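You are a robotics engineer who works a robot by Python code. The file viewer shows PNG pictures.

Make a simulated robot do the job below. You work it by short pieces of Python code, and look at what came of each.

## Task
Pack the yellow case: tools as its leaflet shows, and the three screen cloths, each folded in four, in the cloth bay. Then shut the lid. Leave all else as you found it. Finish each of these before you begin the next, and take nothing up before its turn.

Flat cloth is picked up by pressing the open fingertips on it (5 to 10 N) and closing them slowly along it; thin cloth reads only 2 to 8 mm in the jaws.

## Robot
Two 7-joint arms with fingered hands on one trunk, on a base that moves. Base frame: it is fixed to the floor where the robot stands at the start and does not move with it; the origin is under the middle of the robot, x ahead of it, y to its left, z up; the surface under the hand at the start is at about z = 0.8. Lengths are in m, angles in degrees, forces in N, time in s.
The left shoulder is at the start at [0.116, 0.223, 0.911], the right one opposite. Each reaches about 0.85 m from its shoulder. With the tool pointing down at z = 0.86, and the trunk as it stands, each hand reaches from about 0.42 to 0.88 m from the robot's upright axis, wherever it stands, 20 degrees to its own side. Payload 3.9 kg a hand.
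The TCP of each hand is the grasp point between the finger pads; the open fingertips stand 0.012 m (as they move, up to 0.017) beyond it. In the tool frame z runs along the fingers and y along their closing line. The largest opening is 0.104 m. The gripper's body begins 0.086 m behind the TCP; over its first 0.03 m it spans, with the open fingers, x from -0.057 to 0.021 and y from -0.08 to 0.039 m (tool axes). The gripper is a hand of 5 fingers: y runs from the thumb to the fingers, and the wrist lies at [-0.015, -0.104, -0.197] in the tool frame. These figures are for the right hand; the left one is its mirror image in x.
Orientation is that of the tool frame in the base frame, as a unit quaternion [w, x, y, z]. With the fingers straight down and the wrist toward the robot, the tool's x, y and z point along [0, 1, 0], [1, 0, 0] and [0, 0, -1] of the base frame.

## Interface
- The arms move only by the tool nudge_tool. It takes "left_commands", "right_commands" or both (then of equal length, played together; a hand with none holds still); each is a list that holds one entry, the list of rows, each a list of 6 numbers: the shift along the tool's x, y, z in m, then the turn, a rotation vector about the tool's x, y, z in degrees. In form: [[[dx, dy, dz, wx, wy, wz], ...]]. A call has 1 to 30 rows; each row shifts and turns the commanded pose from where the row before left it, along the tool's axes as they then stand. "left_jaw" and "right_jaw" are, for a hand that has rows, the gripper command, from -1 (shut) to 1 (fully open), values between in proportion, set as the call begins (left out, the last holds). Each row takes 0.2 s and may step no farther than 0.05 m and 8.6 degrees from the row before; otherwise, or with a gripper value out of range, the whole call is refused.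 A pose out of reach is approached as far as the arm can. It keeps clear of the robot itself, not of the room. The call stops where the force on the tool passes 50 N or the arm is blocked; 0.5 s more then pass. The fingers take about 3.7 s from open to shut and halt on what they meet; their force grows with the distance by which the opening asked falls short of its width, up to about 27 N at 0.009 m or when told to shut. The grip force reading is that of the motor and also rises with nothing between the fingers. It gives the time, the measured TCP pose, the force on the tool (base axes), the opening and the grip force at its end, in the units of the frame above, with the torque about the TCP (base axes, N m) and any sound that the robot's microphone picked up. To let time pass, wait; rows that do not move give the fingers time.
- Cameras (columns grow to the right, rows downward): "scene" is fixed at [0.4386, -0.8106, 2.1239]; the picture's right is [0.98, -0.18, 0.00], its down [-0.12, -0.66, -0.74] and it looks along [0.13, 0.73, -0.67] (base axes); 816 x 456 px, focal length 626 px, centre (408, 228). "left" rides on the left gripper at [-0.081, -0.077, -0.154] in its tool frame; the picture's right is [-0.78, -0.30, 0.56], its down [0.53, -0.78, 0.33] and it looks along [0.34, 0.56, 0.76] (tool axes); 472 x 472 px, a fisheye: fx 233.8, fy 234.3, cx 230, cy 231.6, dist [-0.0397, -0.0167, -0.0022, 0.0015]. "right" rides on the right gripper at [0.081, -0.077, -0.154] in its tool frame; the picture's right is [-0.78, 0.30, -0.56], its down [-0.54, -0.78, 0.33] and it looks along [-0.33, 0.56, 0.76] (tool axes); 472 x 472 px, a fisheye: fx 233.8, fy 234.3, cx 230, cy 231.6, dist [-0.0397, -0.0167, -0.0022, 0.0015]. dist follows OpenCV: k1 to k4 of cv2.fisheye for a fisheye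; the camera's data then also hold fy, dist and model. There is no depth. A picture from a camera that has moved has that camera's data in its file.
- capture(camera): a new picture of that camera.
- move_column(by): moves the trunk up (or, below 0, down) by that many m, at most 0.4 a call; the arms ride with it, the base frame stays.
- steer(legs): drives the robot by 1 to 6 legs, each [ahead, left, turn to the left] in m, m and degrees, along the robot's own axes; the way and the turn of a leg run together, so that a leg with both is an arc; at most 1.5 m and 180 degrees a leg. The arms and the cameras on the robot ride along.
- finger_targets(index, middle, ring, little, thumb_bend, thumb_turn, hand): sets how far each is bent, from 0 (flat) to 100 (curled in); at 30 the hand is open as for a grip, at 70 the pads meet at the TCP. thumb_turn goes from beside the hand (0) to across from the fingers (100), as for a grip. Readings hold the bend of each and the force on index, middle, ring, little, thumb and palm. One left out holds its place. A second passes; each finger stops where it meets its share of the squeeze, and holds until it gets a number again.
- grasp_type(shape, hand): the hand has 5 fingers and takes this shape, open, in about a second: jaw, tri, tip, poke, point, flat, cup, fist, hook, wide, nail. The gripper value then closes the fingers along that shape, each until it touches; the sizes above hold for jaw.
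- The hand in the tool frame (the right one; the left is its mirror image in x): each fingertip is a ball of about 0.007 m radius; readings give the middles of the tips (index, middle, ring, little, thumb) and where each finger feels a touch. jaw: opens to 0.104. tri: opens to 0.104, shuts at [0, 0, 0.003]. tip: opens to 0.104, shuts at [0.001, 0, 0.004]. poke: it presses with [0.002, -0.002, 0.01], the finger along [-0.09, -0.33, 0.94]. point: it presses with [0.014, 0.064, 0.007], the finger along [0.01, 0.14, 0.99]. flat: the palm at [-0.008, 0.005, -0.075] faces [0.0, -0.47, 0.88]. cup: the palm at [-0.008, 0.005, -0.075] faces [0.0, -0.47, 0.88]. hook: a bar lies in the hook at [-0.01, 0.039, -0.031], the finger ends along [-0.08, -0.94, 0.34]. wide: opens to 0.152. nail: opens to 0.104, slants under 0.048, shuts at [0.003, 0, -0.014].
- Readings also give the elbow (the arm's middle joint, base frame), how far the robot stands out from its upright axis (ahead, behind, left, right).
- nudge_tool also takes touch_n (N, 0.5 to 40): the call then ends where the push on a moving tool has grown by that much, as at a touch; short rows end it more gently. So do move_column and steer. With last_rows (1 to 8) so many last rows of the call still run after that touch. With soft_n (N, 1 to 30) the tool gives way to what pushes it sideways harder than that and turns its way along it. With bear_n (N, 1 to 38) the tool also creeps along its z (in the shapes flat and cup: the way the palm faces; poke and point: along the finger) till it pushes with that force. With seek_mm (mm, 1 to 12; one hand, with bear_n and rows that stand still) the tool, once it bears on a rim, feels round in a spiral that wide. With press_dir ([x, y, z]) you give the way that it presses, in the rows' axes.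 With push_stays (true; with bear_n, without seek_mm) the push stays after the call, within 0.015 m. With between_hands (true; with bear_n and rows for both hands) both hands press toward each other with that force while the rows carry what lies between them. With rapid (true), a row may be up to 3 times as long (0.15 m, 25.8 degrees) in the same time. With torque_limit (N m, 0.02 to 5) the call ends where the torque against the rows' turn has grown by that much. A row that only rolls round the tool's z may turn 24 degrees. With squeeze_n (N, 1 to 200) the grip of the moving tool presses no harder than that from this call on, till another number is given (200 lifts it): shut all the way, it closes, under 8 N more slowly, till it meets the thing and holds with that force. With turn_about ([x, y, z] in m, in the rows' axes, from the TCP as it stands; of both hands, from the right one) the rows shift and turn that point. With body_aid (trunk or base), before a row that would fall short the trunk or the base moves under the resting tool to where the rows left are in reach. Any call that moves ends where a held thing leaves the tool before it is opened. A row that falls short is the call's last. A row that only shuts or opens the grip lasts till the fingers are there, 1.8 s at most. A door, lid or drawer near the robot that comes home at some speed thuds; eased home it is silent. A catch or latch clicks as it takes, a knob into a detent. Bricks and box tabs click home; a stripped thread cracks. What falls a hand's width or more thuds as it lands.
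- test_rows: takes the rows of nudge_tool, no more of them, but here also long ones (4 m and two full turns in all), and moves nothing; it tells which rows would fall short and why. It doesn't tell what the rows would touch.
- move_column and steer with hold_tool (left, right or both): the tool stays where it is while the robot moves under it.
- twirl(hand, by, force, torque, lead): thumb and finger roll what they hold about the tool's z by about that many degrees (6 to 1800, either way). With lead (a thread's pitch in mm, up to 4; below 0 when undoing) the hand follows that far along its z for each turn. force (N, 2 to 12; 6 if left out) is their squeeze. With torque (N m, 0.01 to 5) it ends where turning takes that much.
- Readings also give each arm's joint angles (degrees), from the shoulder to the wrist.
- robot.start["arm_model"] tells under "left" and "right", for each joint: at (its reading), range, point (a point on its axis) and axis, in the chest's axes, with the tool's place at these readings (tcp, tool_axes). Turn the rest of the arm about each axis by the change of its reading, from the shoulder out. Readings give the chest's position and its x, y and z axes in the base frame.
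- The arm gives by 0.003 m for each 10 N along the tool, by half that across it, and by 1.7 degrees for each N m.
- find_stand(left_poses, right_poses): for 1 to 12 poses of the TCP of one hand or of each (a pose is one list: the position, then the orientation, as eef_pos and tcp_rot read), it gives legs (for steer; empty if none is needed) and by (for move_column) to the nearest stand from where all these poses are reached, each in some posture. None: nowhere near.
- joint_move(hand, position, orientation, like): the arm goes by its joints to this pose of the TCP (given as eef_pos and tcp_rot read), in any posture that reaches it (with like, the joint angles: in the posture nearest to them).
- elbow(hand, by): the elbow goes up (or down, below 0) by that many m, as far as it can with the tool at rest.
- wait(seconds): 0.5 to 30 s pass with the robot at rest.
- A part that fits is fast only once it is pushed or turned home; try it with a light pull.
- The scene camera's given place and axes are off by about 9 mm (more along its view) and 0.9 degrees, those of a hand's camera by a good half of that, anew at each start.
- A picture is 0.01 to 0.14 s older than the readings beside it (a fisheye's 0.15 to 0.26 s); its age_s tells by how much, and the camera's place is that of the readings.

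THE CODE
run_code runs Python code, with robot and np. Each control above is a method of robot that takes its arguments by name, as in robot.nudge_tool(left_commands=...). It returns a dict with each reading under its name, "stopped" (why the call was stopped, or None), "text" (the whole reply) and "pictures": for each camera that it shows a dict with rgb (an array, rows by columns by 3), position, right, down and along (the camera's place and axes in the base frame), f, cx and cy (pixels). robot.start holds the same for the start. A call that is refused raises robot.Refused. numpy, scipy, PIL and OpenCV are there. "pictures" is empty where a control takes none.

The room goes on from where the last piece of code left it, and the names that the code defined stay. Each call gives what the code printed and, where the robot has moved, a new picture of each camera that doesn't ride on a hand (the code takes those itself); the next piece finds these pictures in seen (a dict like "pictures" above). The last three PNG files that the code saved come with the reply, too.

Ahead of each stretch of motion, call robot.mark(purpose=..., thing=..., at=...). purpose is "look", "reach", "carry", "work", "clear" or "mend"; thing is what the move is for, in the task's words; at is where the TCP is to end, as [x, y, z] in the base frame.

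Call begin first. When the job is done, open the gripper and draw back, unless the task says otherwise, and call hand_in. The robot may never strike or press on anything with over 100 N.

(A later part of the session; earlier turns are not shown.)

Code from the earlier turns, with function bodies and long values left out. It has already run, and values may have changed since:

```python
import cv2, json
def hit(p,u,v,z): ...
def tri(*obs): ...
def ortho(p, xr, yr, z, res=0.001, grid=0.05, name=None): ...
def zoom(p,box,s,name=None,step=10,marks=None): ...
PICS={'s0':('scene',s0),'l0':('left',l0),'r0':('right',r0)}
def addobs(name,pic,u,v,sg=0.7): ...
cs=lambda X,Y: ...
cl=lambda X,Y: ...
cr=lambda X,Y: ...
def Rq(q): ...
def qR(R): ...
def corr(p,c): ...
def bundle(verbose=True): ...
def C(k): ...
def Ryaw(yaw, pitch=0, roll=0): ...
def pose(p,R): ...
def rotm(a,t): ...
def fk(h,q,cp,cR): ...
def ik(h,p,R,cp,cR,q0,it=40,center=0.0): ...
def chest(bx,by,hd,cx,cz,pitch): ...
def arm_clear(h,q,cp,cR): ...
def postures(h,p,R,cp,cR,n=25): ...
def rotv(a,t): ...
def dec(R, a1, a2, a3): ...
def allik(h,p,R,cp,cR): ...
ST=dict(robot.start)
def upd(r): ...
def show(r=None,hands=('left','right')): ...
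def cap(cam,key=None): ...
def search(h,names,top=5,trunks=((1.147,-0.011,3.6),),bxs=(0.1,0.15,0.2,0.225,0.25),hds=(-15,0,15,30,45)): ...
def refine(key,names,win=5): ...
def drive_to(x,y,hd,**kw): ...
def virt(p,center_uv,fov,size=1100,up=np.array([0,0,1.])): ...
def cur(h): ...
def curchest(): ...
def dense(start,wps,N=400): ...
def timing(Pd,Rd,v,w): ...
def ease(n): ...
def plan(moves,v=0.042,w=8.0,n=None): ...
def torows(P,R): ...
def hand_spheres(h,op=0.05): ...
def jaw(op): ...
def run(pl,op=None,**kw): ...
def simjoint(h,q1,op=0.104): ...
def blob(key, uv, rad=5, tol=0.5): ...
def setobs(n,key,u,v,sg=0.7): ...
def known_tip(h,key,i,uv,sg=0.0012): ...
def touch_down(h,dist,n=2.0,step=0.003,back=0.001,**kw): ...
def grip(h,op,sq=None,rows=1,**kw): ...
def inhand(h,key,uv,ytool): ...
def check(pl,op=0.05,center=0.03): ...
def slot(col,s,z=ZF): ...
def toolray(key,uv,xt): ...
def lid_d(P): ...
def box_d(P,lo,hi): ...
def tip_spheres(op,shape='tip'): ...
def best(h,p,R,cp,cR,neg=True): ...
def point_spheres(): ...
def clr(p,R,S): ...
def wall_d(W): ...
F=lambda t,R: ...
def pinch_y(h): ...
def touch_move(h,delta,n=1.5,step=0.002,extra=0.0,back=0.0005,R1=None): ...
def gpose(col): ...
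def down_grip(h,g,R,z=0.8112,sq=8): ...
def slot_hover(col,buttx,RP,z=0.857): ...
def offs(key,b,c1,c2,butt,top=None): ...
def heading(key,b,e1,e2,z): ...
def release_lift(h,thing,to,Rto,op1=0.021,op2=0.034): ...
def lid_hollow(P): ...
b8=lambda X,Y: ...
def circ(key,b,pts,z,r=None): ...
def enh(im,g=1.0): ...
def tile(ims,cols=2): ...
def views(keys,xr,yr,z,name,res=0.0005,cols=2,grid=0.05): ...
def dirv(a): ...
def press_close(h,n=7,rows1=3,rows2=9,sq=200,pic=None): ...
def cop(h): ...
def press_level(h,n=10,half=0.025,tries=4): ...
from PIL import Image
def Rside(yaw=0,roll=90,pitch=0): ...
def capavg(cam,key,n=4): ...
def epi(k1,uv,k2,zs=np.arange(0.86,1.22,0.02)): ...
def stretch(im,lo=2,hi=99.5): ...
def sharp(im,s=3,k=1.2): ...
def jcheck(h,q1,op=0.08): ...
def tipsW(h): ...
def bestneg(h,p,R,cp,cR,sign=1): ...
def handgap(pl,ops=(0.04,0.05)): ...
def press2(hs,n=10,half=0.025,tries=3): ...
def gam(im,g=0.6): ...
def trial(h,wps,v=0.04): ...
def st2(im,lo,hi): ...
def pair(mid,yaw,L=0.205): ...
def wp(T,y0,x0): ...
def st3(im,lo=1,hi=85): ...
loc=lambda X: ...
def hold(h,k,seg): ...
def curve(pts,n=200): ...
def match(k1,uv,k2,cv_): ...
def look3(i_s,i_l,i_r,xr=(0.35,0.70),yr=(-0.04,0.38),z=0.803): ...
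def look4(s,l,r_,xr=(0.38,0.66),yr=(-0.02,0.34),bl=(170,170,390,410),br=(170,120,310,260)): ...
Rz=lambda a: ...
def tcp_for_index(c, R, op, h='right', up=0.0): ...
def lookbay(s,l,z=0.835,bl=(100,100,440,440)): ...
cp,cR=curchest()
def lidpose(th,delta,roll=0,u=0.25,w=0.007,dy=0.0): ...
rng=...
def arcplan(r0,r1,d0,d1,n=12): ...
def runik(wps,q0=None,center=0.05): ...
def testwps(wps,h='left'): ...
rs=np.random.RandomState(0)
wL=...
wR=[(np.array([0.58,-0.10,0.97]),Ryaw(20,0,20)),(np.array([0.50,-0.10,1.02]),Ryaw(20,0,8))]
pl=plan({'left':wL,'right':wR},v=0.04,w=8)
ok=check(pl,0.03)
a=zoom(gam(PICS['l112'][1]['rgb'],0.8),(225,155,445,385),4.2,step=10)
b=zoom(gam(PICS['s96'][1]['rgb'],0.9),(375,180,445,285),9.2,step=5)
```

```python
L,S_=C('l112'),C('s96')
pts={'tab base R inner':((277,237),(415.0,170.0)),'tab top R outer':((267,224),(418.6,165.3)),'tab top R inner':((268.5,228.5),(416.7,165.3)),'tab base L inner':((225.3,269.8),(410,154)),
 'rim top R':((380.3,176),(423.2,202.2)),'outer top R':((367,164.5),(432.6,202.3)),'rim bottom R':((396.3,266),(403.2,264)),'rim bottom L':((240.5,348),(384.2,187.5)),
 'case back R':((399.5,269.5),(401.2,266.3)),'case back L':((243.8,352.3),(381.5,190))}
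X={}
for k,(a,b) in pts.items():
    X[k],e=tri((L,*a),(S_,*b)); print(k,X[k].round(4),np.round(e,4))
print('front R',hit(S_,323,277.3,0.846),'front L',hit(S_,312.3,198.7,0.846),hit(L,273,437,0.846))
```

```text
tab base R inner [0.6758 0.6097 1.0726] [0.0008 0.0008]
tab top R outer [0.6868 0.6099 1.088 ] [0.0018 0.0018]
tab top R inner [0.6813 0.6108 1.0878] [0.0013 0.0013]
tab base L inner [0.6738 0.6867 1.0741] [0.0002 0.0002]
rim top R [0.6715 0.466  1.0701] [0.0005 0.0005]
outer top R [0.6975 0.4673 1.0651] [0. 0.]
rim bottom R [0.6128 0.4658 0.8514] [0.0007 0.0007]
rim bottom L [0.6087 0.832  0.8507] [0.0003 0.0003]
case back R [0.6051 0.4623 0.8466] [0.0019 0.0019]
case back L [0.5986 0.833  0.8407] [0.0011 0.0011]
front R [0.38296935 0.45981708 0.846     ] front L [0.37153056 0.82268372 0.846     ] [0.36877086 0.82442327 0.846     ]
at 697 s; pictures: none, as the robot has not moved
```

```python
H=np.array([0.608,0.648,0.846]); RZ=Rz(1.2); OPc=0.038; dc=OPc+0.0155
def cage(th,delta,T=None,F=None,dy=0.018,du=0.0):
    t=np.radians(th); U=RZ@np.array([-np.cos(t),0,np.sin(t)]); W=RZ@np.array([np.sin(t),0,np.cos(t)])
    R=Ryaw(1.2,th-90+delta,0); c=F if T is None else T
    P=H+(c[0]+du)*U+c[1]*W+dy*RZ[:,1]
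    return P-R@np.array([0,dc/2 if T is None else -dc/2,0.0035]),R
def inlid(X_,th):
    t=np.radians(th); U=RZ@np.array([-np.cos(t),0,np.sin(t)]); W=RZ@np.array([np.sin(t),0,np.cos(t)])
    return np.stack([(X_-H)@U,(X_-H)@W],-1)
print({k:inlid(v,105).round(4).tolist() for k,v in X.items()})
g0=cage(105,-12,F=(0.222,0.040)); gpre=cage(105,-14,F=(0.222,0.041),du=0.04)
print(g0[0],gpre[0])
robot.mark(purpose="reach",thing="lid of the yellow case",at=[float(x) for x in g0[0]])
pl=plan({'left':[(np.array([0.665,0.66,1.128]),Ryaw(1.2,-1,0)),gpre,cage(105,-12,F=(0.222,0.040),du=0.016)]},v=0.025,w=6)
ok=check(pl,OPc)
if ok:
    r=run(pl,op=OPc); show(r,('left',)); print(inlid(tipsW('left'),105).round(4))
    capavg('scene','s97',6); capavg('left','l113',3)
    a=zoom(gam(PICS['l113'][1]['rgb'],0.6),(140,170,340,370),4.8,step=10); b=zoom(gam(PICS['s97'][1]['rgb'],0.7),(385,115,445,185),13.7,step=5)
    Image.fromarray(tile([a,b],2)).save('a.png')
```

```text
{'tab base R inner': [0.2362, 0.006], 'tab top R outer': [0.254, 0.0127], 'tab top R inner': [0.2523, 0.0074], 'tab base L inner': [0.2375, 0.0053], 'rim top R': [0.2319, -0.0004], 'outer top R': [0.2338, 0.026], 'rim bottom R': [0.0054, -0.0005], 'rim bottom L': [0.0057, 0.0032], 'case back R': [-0.0012, -0.0067], 'case back L': [-0.0065, -0.0039]}
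[0.67717248 0.66745291 1.05497796] [0.68833404 0.66768671 1.0924273 ]
left rows 6 ok True jmargin 30 arm-lid 0.072 hand-lid 0.002 (row 6) zmin 1.057 wall 0.210 elbz 1.20 q [105.0, 43.0, -81.0, 35.0, 86.0, -72.0, -9.0] elb [0.3  0.61 1.2 ]
test: every row is in reach
t 698.5 stopped None base [0.035, 0.1757, 1.2] chest [0.0243, 0.173, 1.1459]
left [0.6814, 0.6675, 1.07] yaw 1.1 z [-0.05  0.   -1.  ] F [0.4, -0.2, -0.4] open 0.0372 gf 0.0 ff [0.1, 0.0, 0.1, 0.1, 0.0, 0.0] 
   q [105.3, 43.5, -84.1, 35.6, 88.4, -71.2, -8.5] elb [0.299, 0.613, 1.197]
[[ 0.238   0.0393]
 [ 0.2376  0.0398]
 [ 0.2893 -0.0053]
 [ 0.2941 -0.0078]
 [ 0.2273 -0.0118]]
at 699 s; pictures: scene, a.png
```

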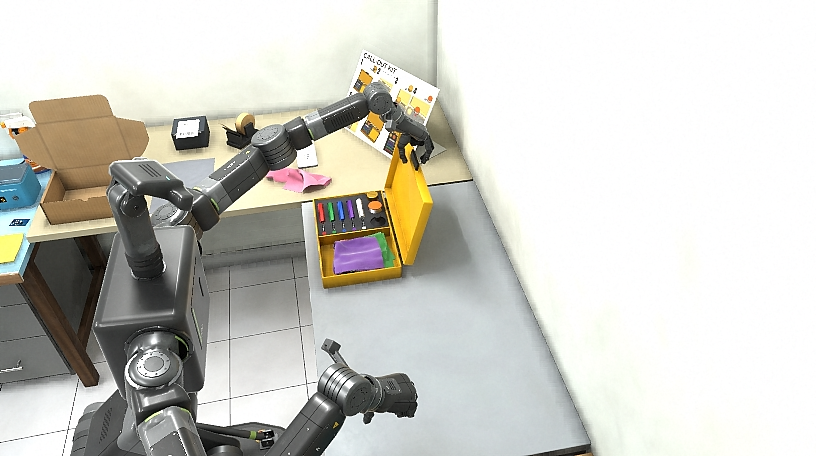

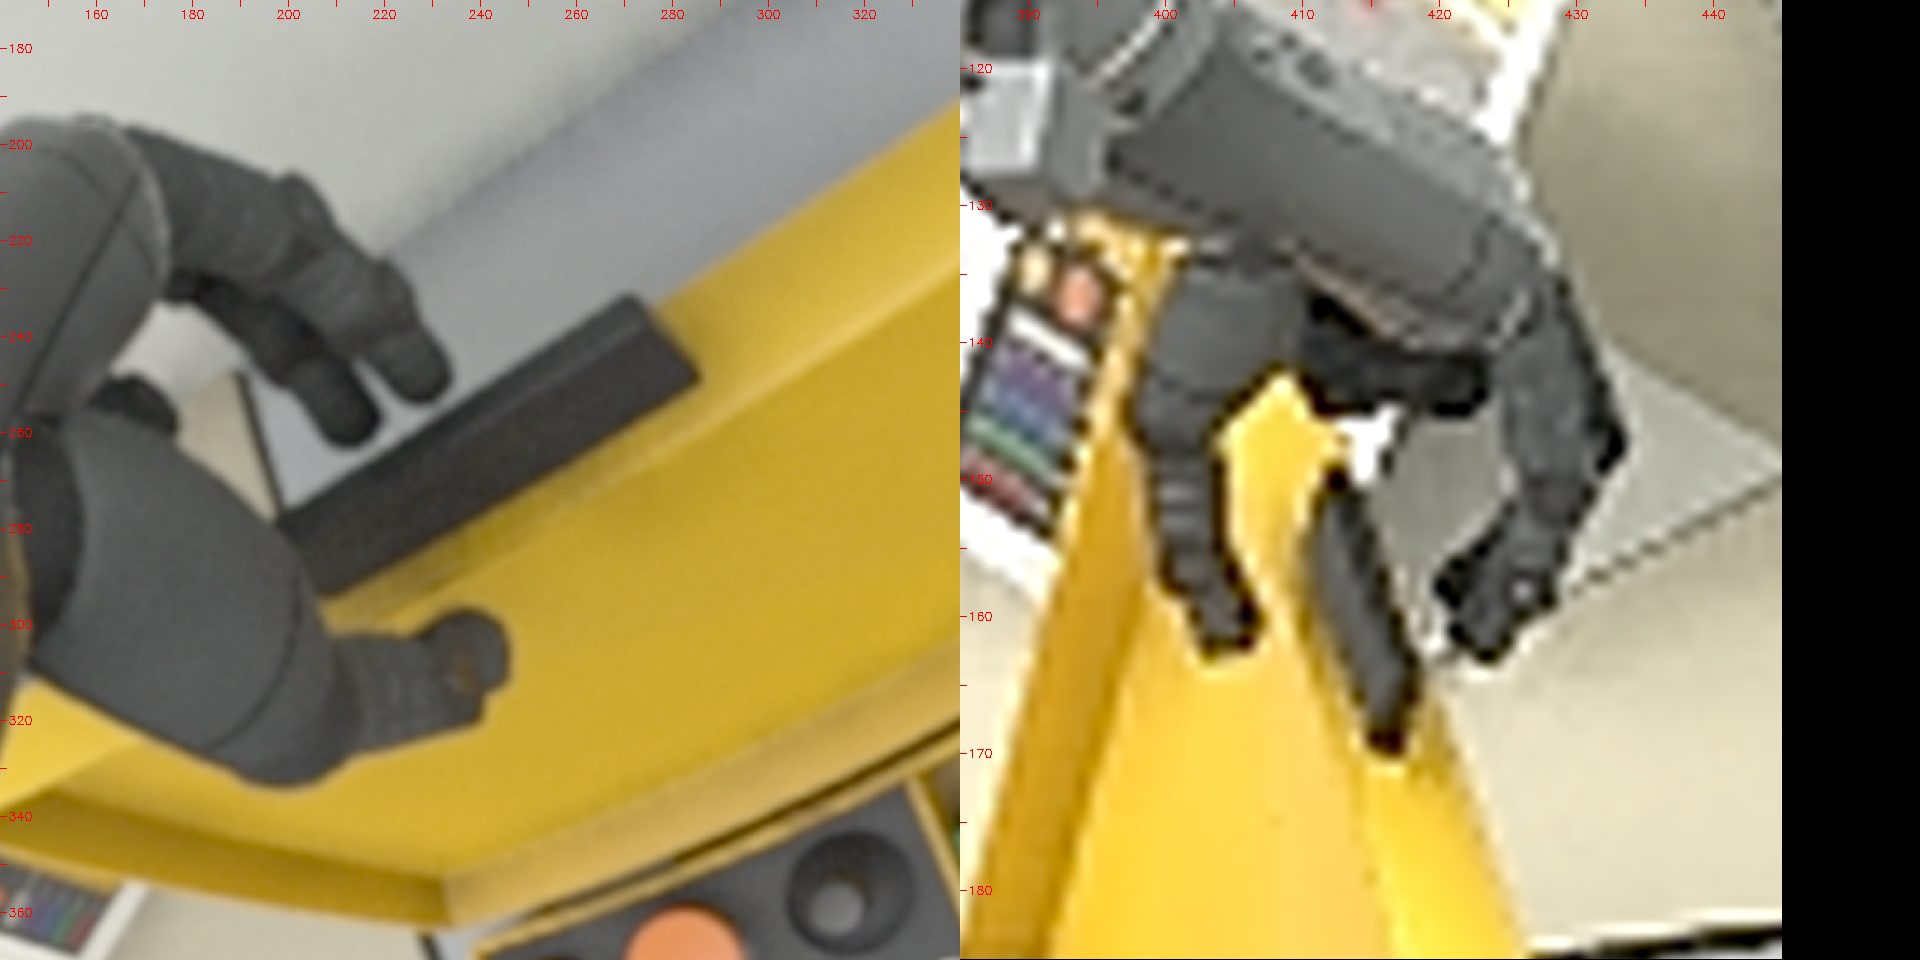

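```python
L2=C('l113')
for k,b in (('tab base R inner',(286,249)),('tab top R outer',(271.5,231))):
    Xk,e=tri((L,*pts[k][0]),(S_,*pts[k][1]),(L2,*b)); print(k,Xk.round(4),inlid(Xk,105).round(4),np.round(e,4))
robot.mark(purpose="work",thing="lid of the yellow case",at=[float(x) for x in cage(50,20,F=(0.218,0.036))[0]])
wps=[cage(105,-12,F=(0.224,0.039)),cage(99,-9,F=(0.222,0.035)),cage(88,-2,F=(0.221,0.035)),cage(75,5,F=(0.221,0.035)),cage(62,13,F=(0.219,0.0355)),cage(50,20,F=(0.218,0.036))]
pl=plan({'left':wps},v=0.016,w=5); ok=check(pl,OPc)
if ok:
    r=run(pl); show(r,('left',)); print(inlid(tipsW('left'),50).round(4), ST['left_torque'], [l for l in r['text'].split('\n') if 'sound' in l or 'touch' in l or 'heard' in l])
    capavg('scene','s98',6); capavg('left','l114',3)
    a=zoom(gam(PICS['l114'][1]['rgb'],0.6),(140,170,340,370),4.8,step=10); b=zoom(gam(PICS['s98'][1]['rgb'],0.7),(290,150,430,290),6.85,step=10)
    Image.fromarray(tile([a,b],2)).save('a.png')
```

```text
tab base R inner [0.6759 0.6096 1.0727] [0.2363 0.0061] [0.0007 0.001  0.0004]
tab top R outer [0.6871 0.61   1.0881] [0.2541 0.0129] [0.0015 0.002  0.0005]
left rows 16 ok True jmargin 29 arm-lid 0.065 hand-lid -0.008 (row 2) zmin 1.010 wall 0.215 elbz 1.15 q [89.0, 102.0, -79.0, 115.0, 76.0, -40.0, 21.0] elb [0.   0.72 1.15]
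test: every row is in reach
t 702.8 stopped None base [0.035, 0.1757, 1.2] chest [0.0218, 0.1732, 1.1469]
left [0.4685, 0.6623, 1.0315] yaw 1.2 z [ 0.34  0.   -0.94] F [-1.5, -0.1, -0.2] open 0.0387 gf 0.0 ff [0.0, 0.0, 0.0, 0.0, 1.7, 0.0] 
   q [102.4, 101.3, -90.5, 115.1, 75.1, -43.3, 20.3] elb [0.007, 0.721, 1.138]
[[ 0.2192  0.0367]
 [ 0.2188  0.0354]
 [ 0.2852  0.0252]
 [ 0.2922  0.025 ]
 [ 0.2387 -0.0151]] [-0.01, 0.01, 0.0] ['left_touch: [-, -, -, -, [-0.0002, -0.0222, 0.0056]]']
at 703 s; pictures: scene, a.png
```

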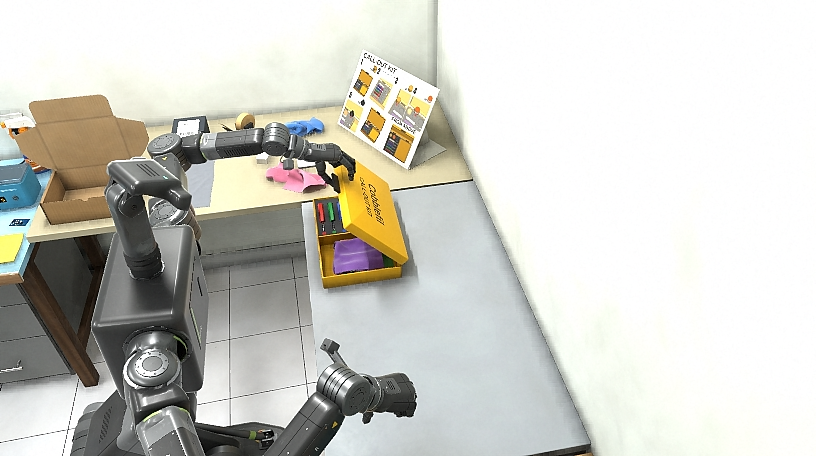

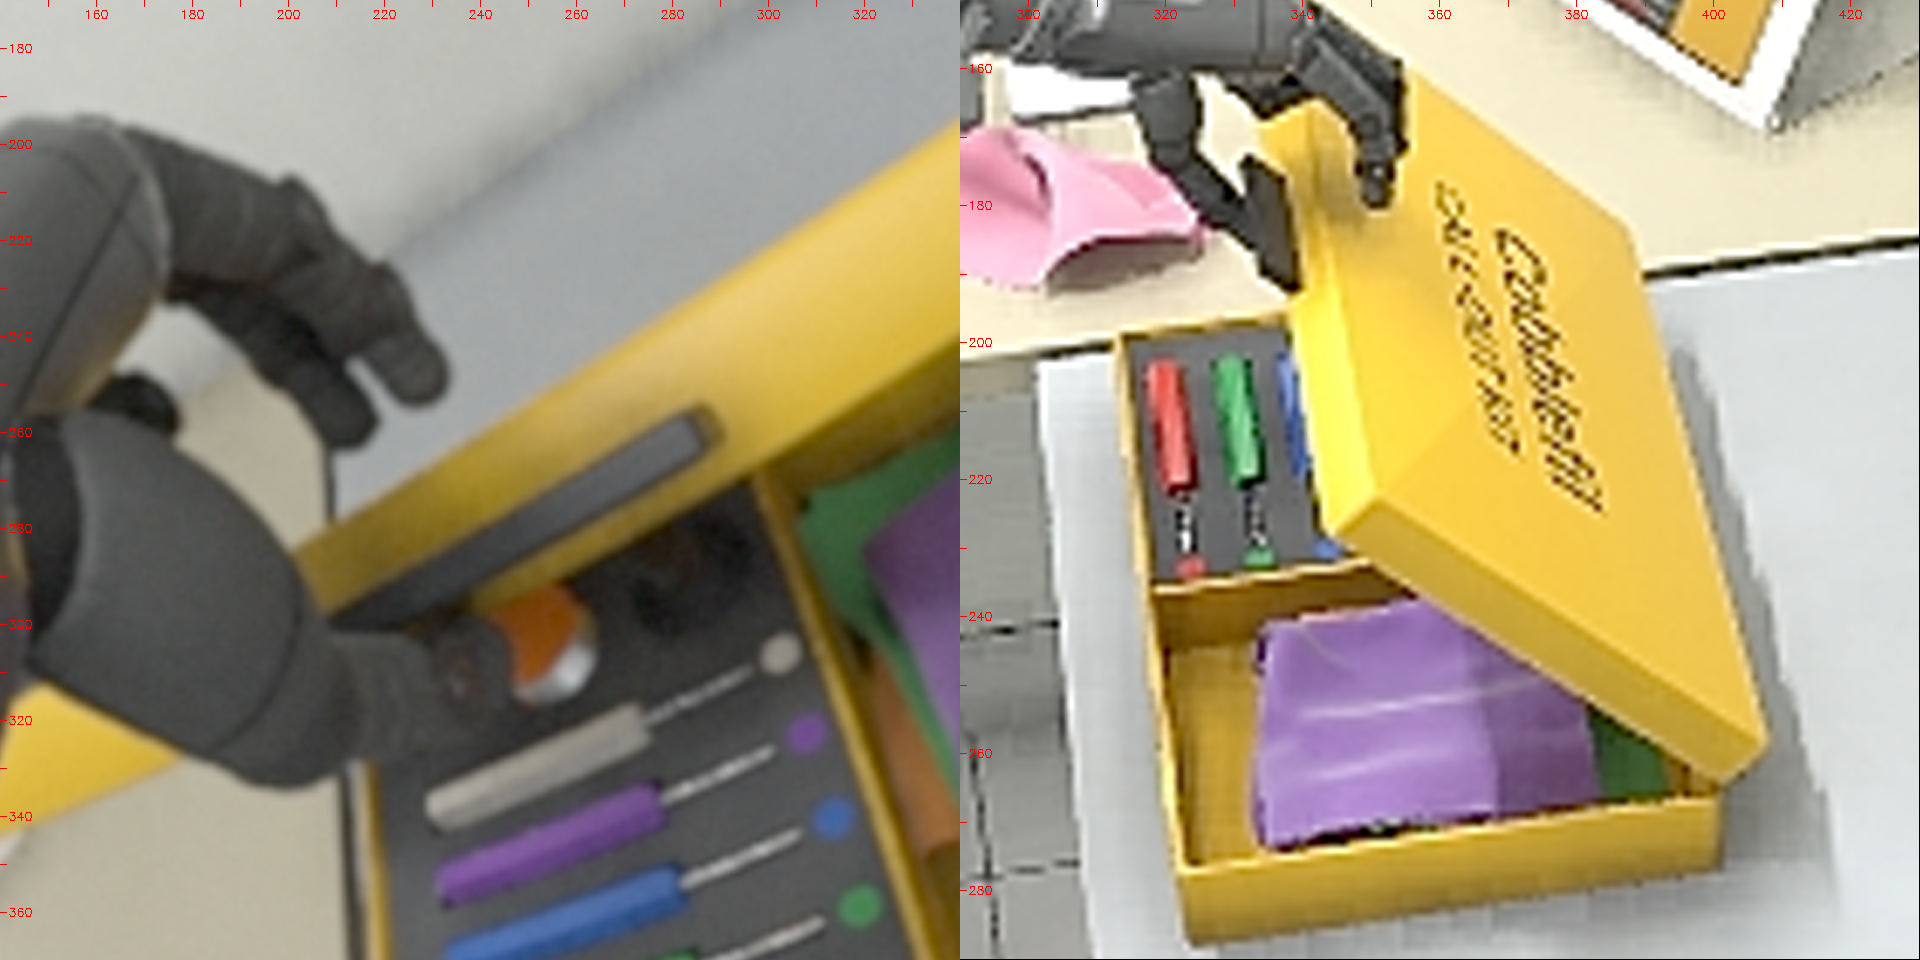

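```python
robot.mark(purpose="work",thing="lid of the yellow case",at=[float(x) for x in cage(4,38,T=(0.245,-0.001))[0]])
wps=[cage(38,26,T=(0.2425,-0.009)),cage(25,32,T=(0.2445,-0.004)),cage(12,36,T=(0.245,-0.002)),cage(4,38,T=(0.245,-0.001))]
pl=plan({'left':wps},v=0.013,w=4); ok=check(pl,OPc)
print(testwps(wps+[cage(-2,38,T=(0.245,-0.001)),cage(-1,38,T=(0.245,-0.001),du=0.05)]))
if ok:
    r=run(pl); show(r,('left',)); print(inlid(tipsW('left'),4).round(4), ST['left_torque'], [l for l in r['text'].split('\n') if 'sound' in l or 'touch' in l or 'heard' in l])
    capavg('scene','s99',6); capavg('left','l115',3)
    a=zoom(gam(PICS['l115'][1]['rgb'],0.6),(140,170,340,370),4.8,step=10); b=zoom(gam(PICS['s99'][1]['rgb'],0.7),(275,160,415,300),6.85,step=10)
    Image.fromarray(tile([a,b],2)).save('a.png')
```

```text
left rows 16 ok True jmargin 5 arm-lid 0.255 hand-lid 0.152 (row 0) zmin 0.854 wall 0.446 elbz 1.01 q [126.0, 136.0, -142.0, 118.0, 27.0, 8.0, 29.0] elb [-0.13  0.63  1.01]
test: every row is in reach
every row is in reach
t 706.6 stopped None base [0.035, 0.1757, 1.2] chest [0.0213, 0.1731, 1.1469]
left [0.3784, 0.6608, 0.884] yaw 1.3 z [ 0.74  0.02 -0.67] F [-0.5, 0.5, -2.2] open 0.0385 gf 0.0 ff [0.1, 0.0, 0.0, 0.0, 1.1, 0.0] 
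   q [125.9, 135.7, -141.9, 118.4, 30.8, 7.0, 25.0] elb [-0.129, 0.631, 1.011]
[[ 0.212   0.0409]
 [ 0.2122  0.0397]
 [ 0.2786  0.0506]
 [ 0.2854  0.0527]
 [ 0.2453 -0.0016]] [0.0, -0.2, -0.02] ['left_touch: [-, -, -, -, [0.0006, -0.0257, -0.0126]]']
at 707 s; pictures: scene, a.png
```

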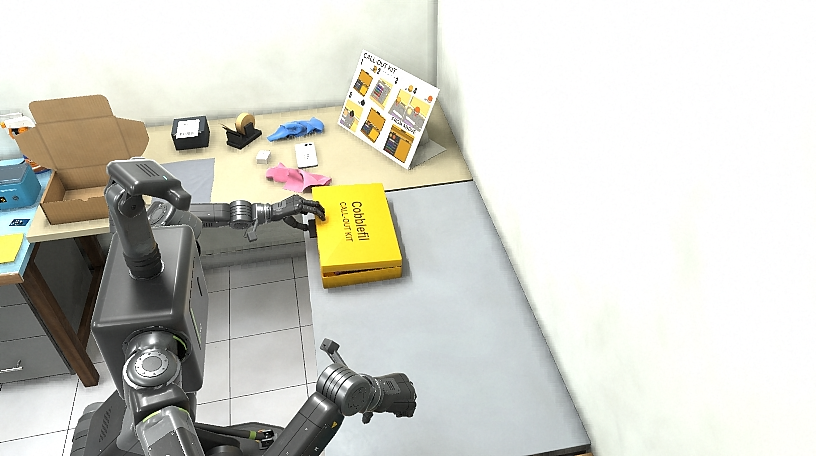

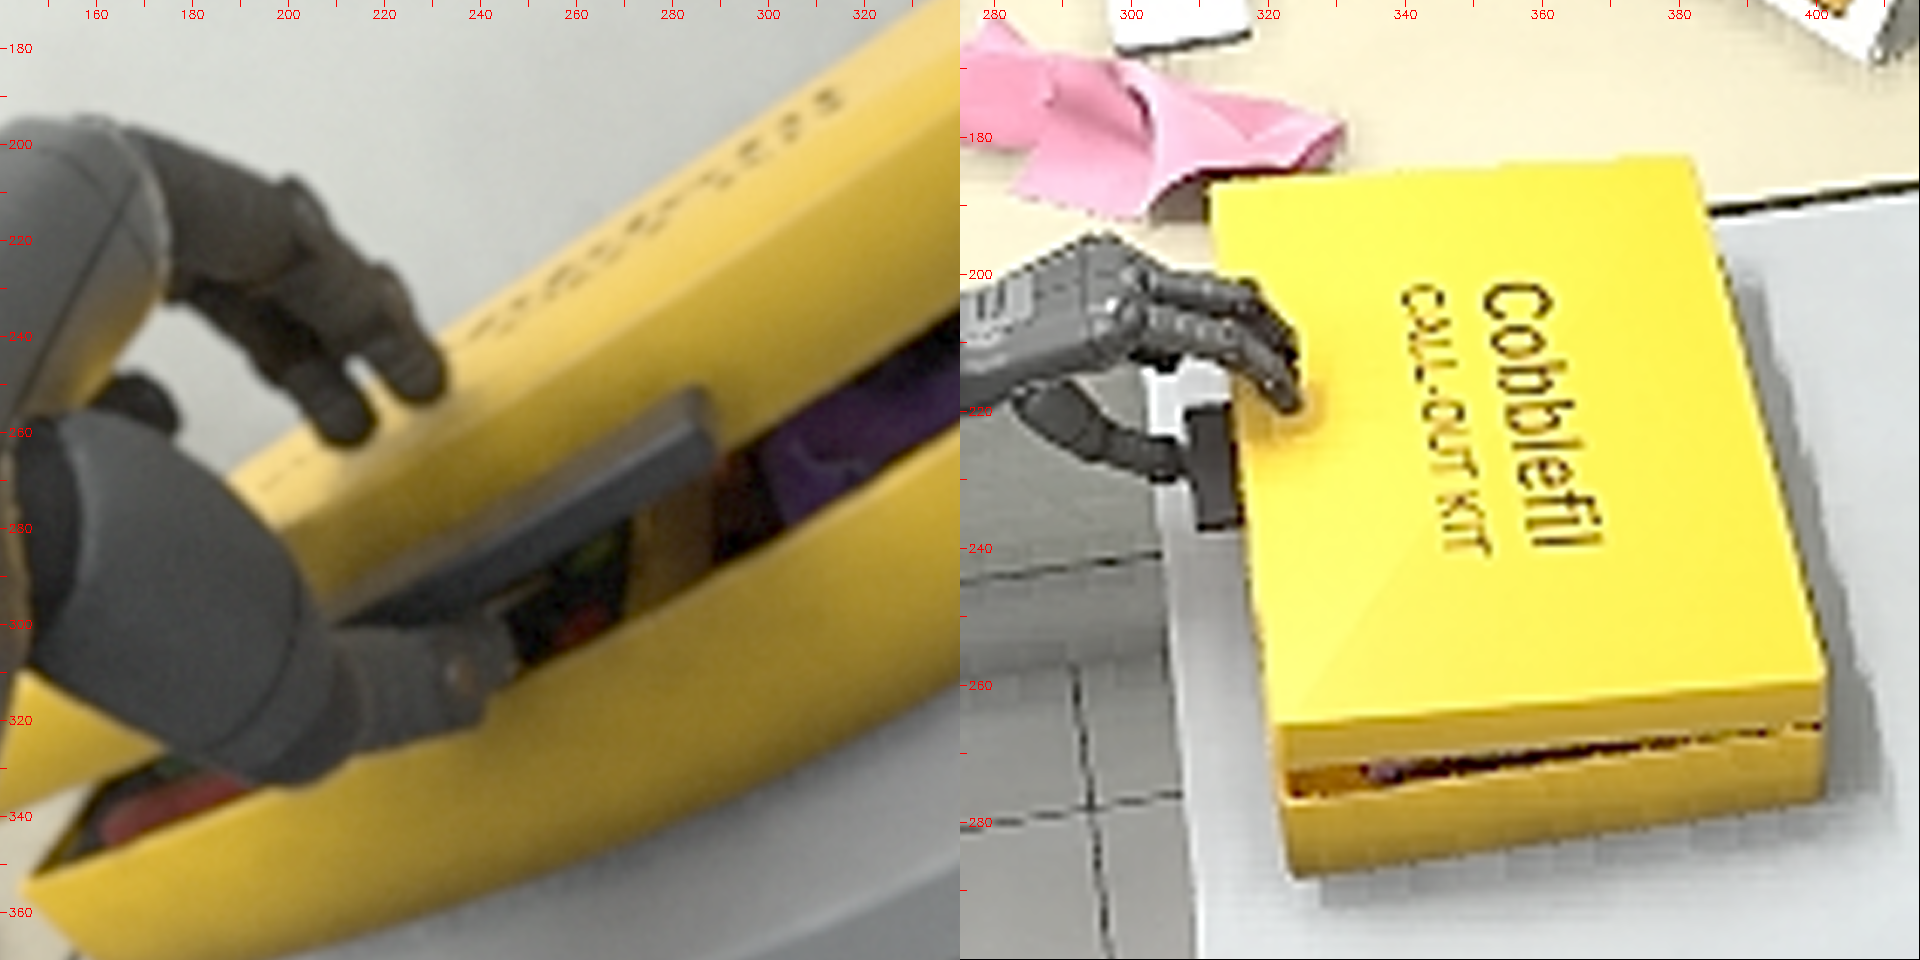

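```python
robot.mark(purpose="work",thing="lid of the yellow case",at=[0.376,0.661,0.86])
r=touch_move('left',[-0.002,0,-0.033],n=7,step=0.0022,back=0); show(r,('left',)); print(inlid(tipsW('left'),0).round(4)); print([l for l in r['text'].split('\n') if not l.startswith(('left_','right_'))], [l for l in r['text'].split('\n') if 'touch' in l])
capavg('scene','s100',6); capavg('left','l116',3)
a=zoom(gam(PICS['l116'][1]['rgb'],0.6),(110,120,400,410),3.3,step=10); b=zoom(gam(PICS['s100'][1]['rgb'],0.7),(275,160,415,300),6.85,step=10)
Image.fromarray(tile([a,b],2)).save('a.png')
```

```text
t 710.0 stopped stopped in row 15 (left hand): the force on the tool changed by as much as was asked; the commanded pose now lies on the row's line, as far along as the tool got base [0.035, 0.1757, 1.2] chest [0.0207, 0.1727, 1.1469]
left [0.3769, 0.661, 0.8636] yaw 1.1 z [ 0.75  0.02 -0.66] F [-1.7, 0.8, 2.1] open 0.0361 gf 0.0 ff [0.9, 3.3, 0.0, 0.0, 1.5, 0.0] 
   q [128.4, 136.8, -145.9, 115.3, 29.5, 10.1, 23.3] elb [-0.127, 0.625, 0.999]
[[ 0.2103  0.0343]
 [ 0.2096  0.0346]
 [ 0.2764  0.0491]
 [ 0.2831  0.0515]
 [ 0.2459 -0.0062]]
['time: 710.0', "left joints allow a turn about the tool's z of: [250.0, -10.0]", 'trunk travel left (down, up): [-0.262, 0.129]', 'robot x, y, heading: [0.035, 0.1757, 1.2]', 'stands out: [0.52, 0.39, 0.54, 0.6]', 'chest position: [0.0207, 0.1727, 1.1469]', 'chest axes: [[0.998, 0.0201, -0.0602], [-0.0202, 0.9998, 0.0], [0.0601, 0.0012, 0.9982]]', 'heard: click', 'stops so far: 1, the hardest at 74 N', "stopped in row 15 (left hand): the force on the tool changed by as much as was asked; the commanded pose now lies on the row's line, as far along as the tool got"] ['left_touch: [[-0.0094, 0.0207, 0.0086], [0.0036, 0.024, 0.0119], -, -, [0.0006, -0.0252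, -0.0119]]']
at 710 s; pictures: scene, a.png
```

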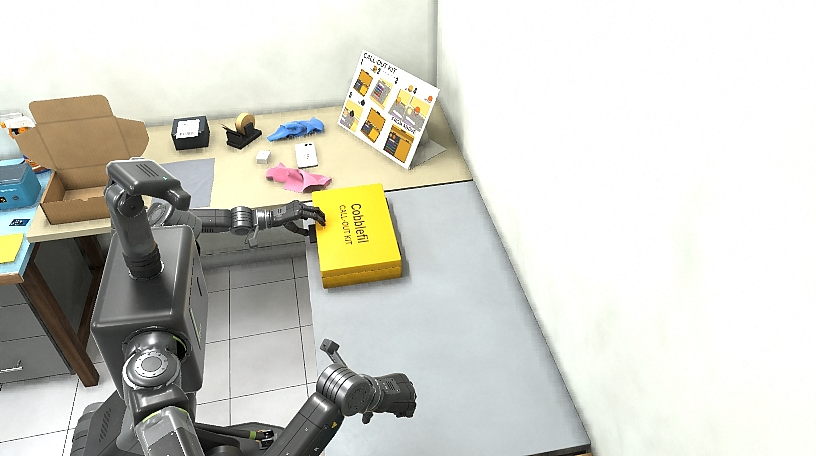

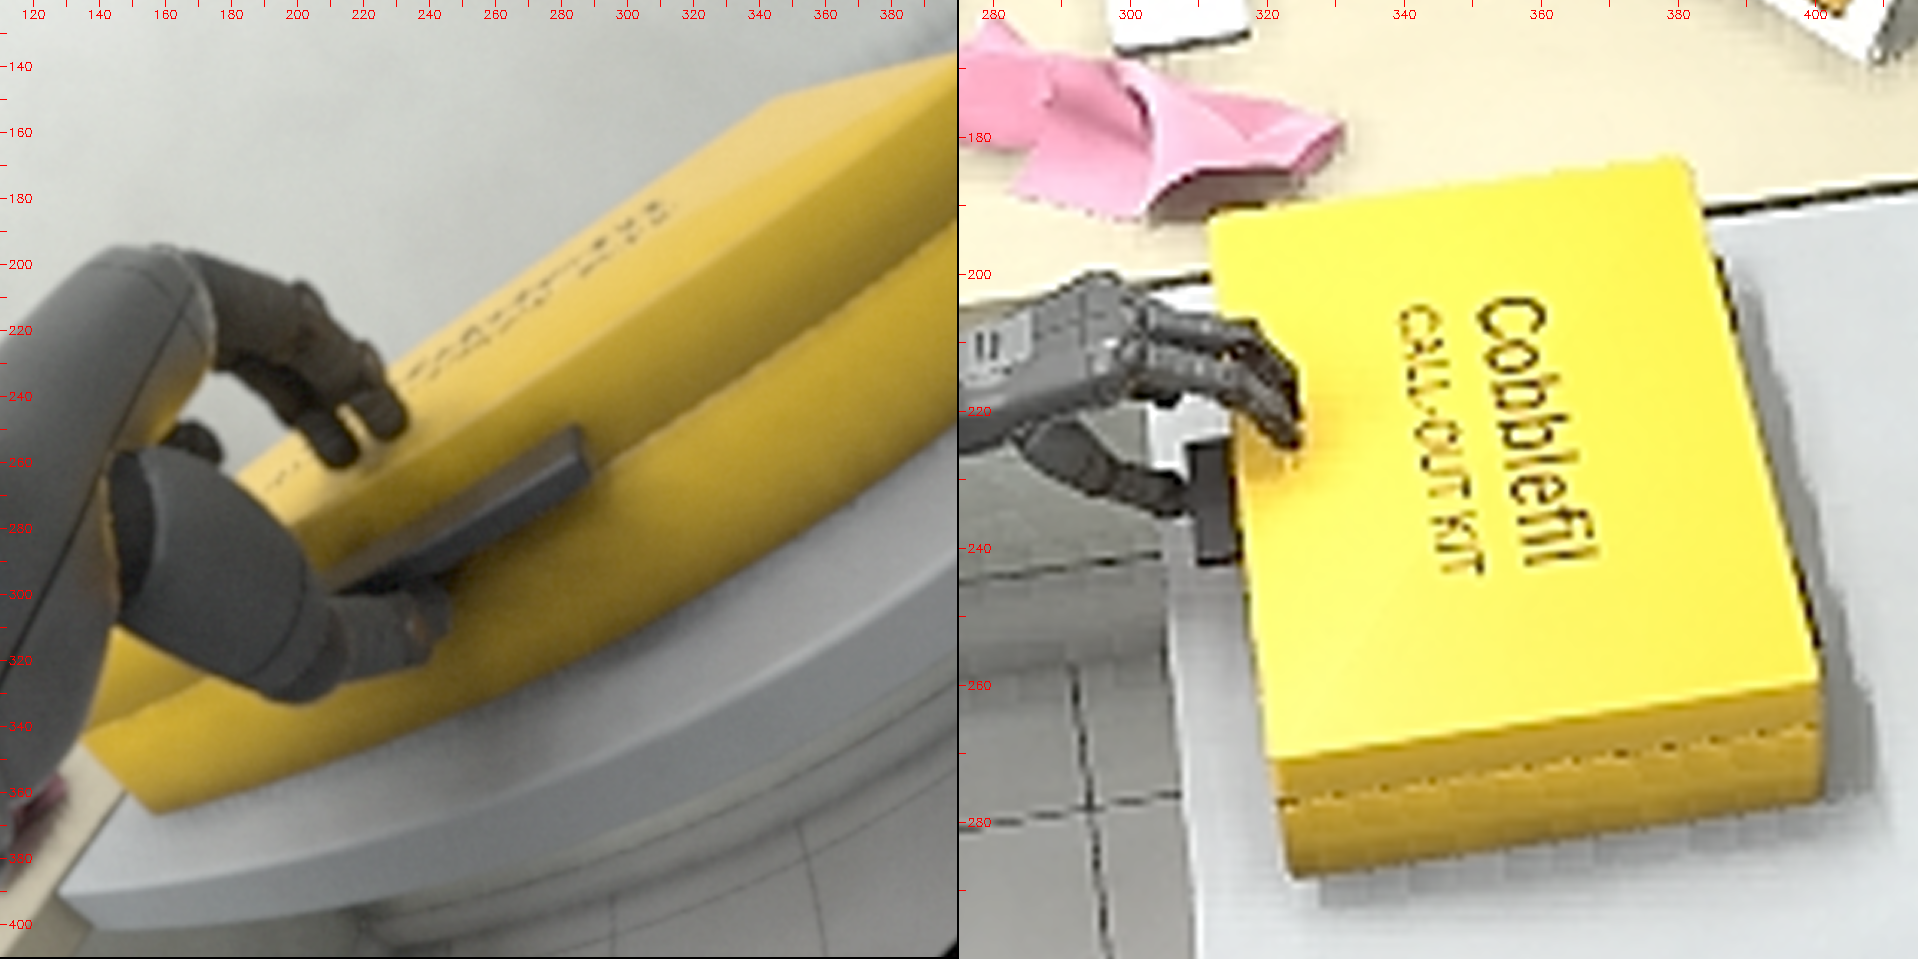

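```python
p,R=cur('left')
robot.mark(purpose="clear",thing="lid of the yellow case",at=[0.34,0.65,0.99])
wps=[(p+[-0.012,0,0.003],R),(p+[-0.04,0,0.008],R),(p+[-0.05,-0.003,0.05],Ryaw(1.2,-42,0)),(np.array([0.34,0.65,0.99]),Ryaw(1.2,-28,0))]
pl=plan({'left':wps},v=0.022,w=5); ok=check(pl,0.07)
if ok:
    r=upd(robot.nudge_tool(left_commands=[[[0]*6]*3],left_jaw=jaw(0.062))); show(r,('left',)); print(inlid(tipsW('left'),0).round(4))
    r=run(pl,op=0.095); show(r,('left','right')); print([l for l in r['text'].split('\n') if 'heard' in l or 'stop' in l])
    capavg('scene','s101',8); capavg('left','l117',3)
    a=cv2.resize(gam(PICS['l117'][1]['rgb'],0.7),None,fx=2,fy=2,interpolation=cv2.INTER_CUBIC); b=zoom(gam(PICS['s101'][1]['rgb'],0.8),(275,160,415,300),6.7,step=10)
    Image.fromarray(tile([a,b],2)).save('a.png')
    Image.fromarray(tile([robot.start['pictures']['scene']['rgb'],PICS['s101'][1]['rgb']],2)).save('b.png')
```

```text
left rows 9 ok False jmargin 2 arm-lid 0.323 hand-lid 0.199 (row 0) zmin 0.821 wall 0.534 elbz 1.00 q [70.0, 130.0, -87.0, 134.0, 49.0, -6.0, 43.0] elb [-0.13  0.65  1.22]
test: every row is in reach
t 711.1 stopped None base [0.035, 0.1756, 1.2] chest [0.0213, 0.1729, 1.1469]
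left [0.3772, 0.6609, 0.8617] yaw 1.2 z [ 0.75  0.02 -0.67] F [0.0, 0.1, -0.9] open 0.0611 gf 0.1 ff [0.0, 0.1, 0.0, 0.1, 0.0, 0.0] 
   q [128.3, 136.6, -146.0, 115.3, 29.6, 9.9, 23.4] elb [-0.127, 0.626, 1.0]
[[ 0.2015  0.0419]
 [ 0.2015  0.0422]
 [ 0.2759  0.0474]
 [ 0.2826  0.0499]
 [ 0.254  -0.0157]]
t 713.5 stopped None base [0.035, 0.1757, 1.2] chest [0.0212, 0.173, 1.1469]
left [0.3415, 0.6506, 0.9885] yaw 1.2 z [ 0.46  0.01 -0.89] F [-0.1, 0.0, -0.7] open 0.0946 gf 0.0 ff [0.0, 0.1, 0.0, 0.0, 0.0, 0.0] 
   q [68.9, 129.7, -85.8, 133.6, 49.7, -5.7, 43.3] elb [-0.123, 0.658, 1.227]
right [0.4979, -0.1002, 1.0208] yaw 19.7 z [-0.05  0.14 -0.99] F [-0.1, -0.1, 0.4] open 0.0923 gf 0.1 ff [0.1, 0.0, 0.1, 0.0, 0.1, 0.1] 
   q [79.9, 72.7, -60.8, 114.0, 85.6, -69.3, 25.2] elb [0.186, -0.355, 1.128]
['stops so far: 1, the hardest at 74 N']
at 714 s; pictures: scene, a.png, b.png
```

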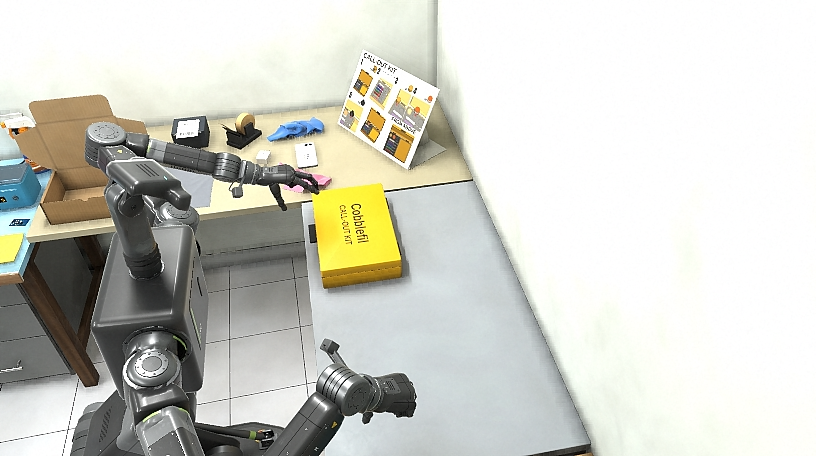

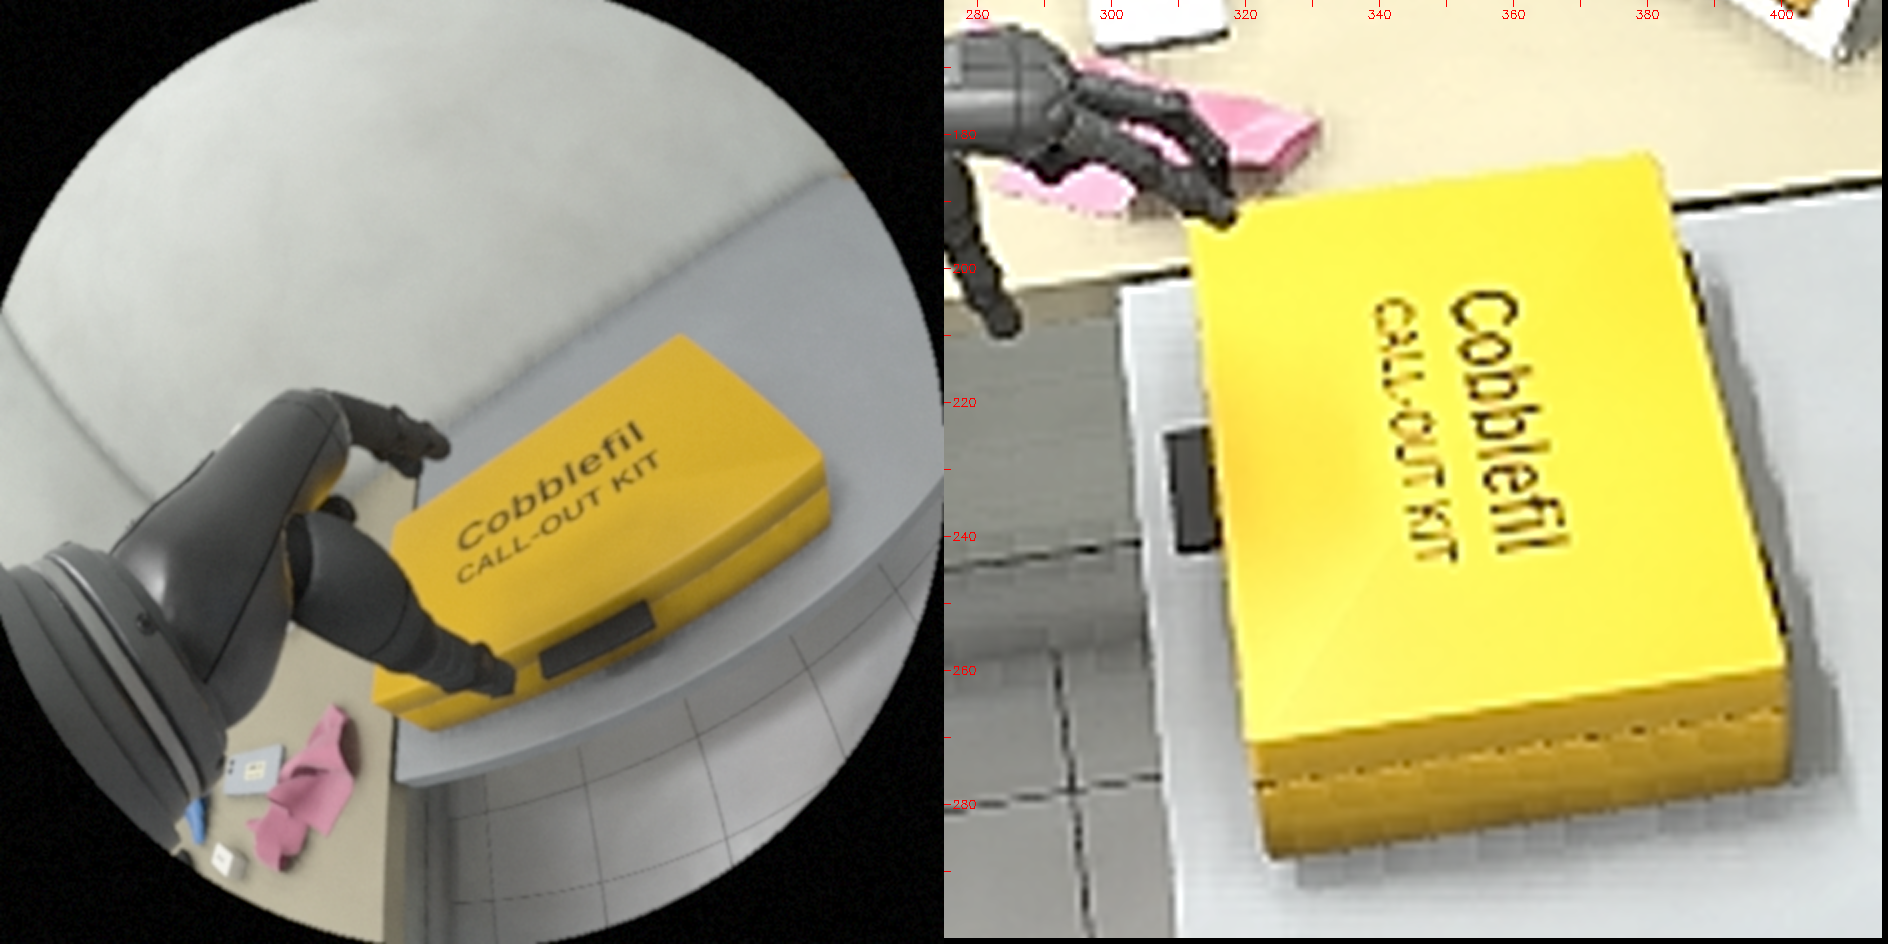

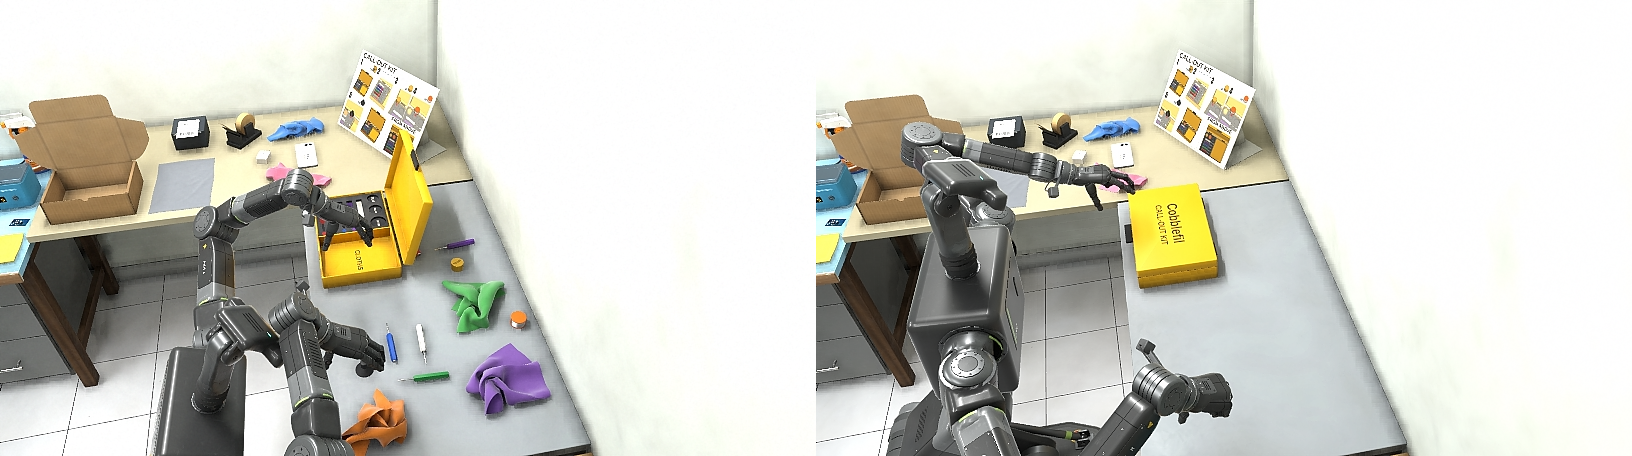

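Request:
hand_in()

```text
Handed in.
```

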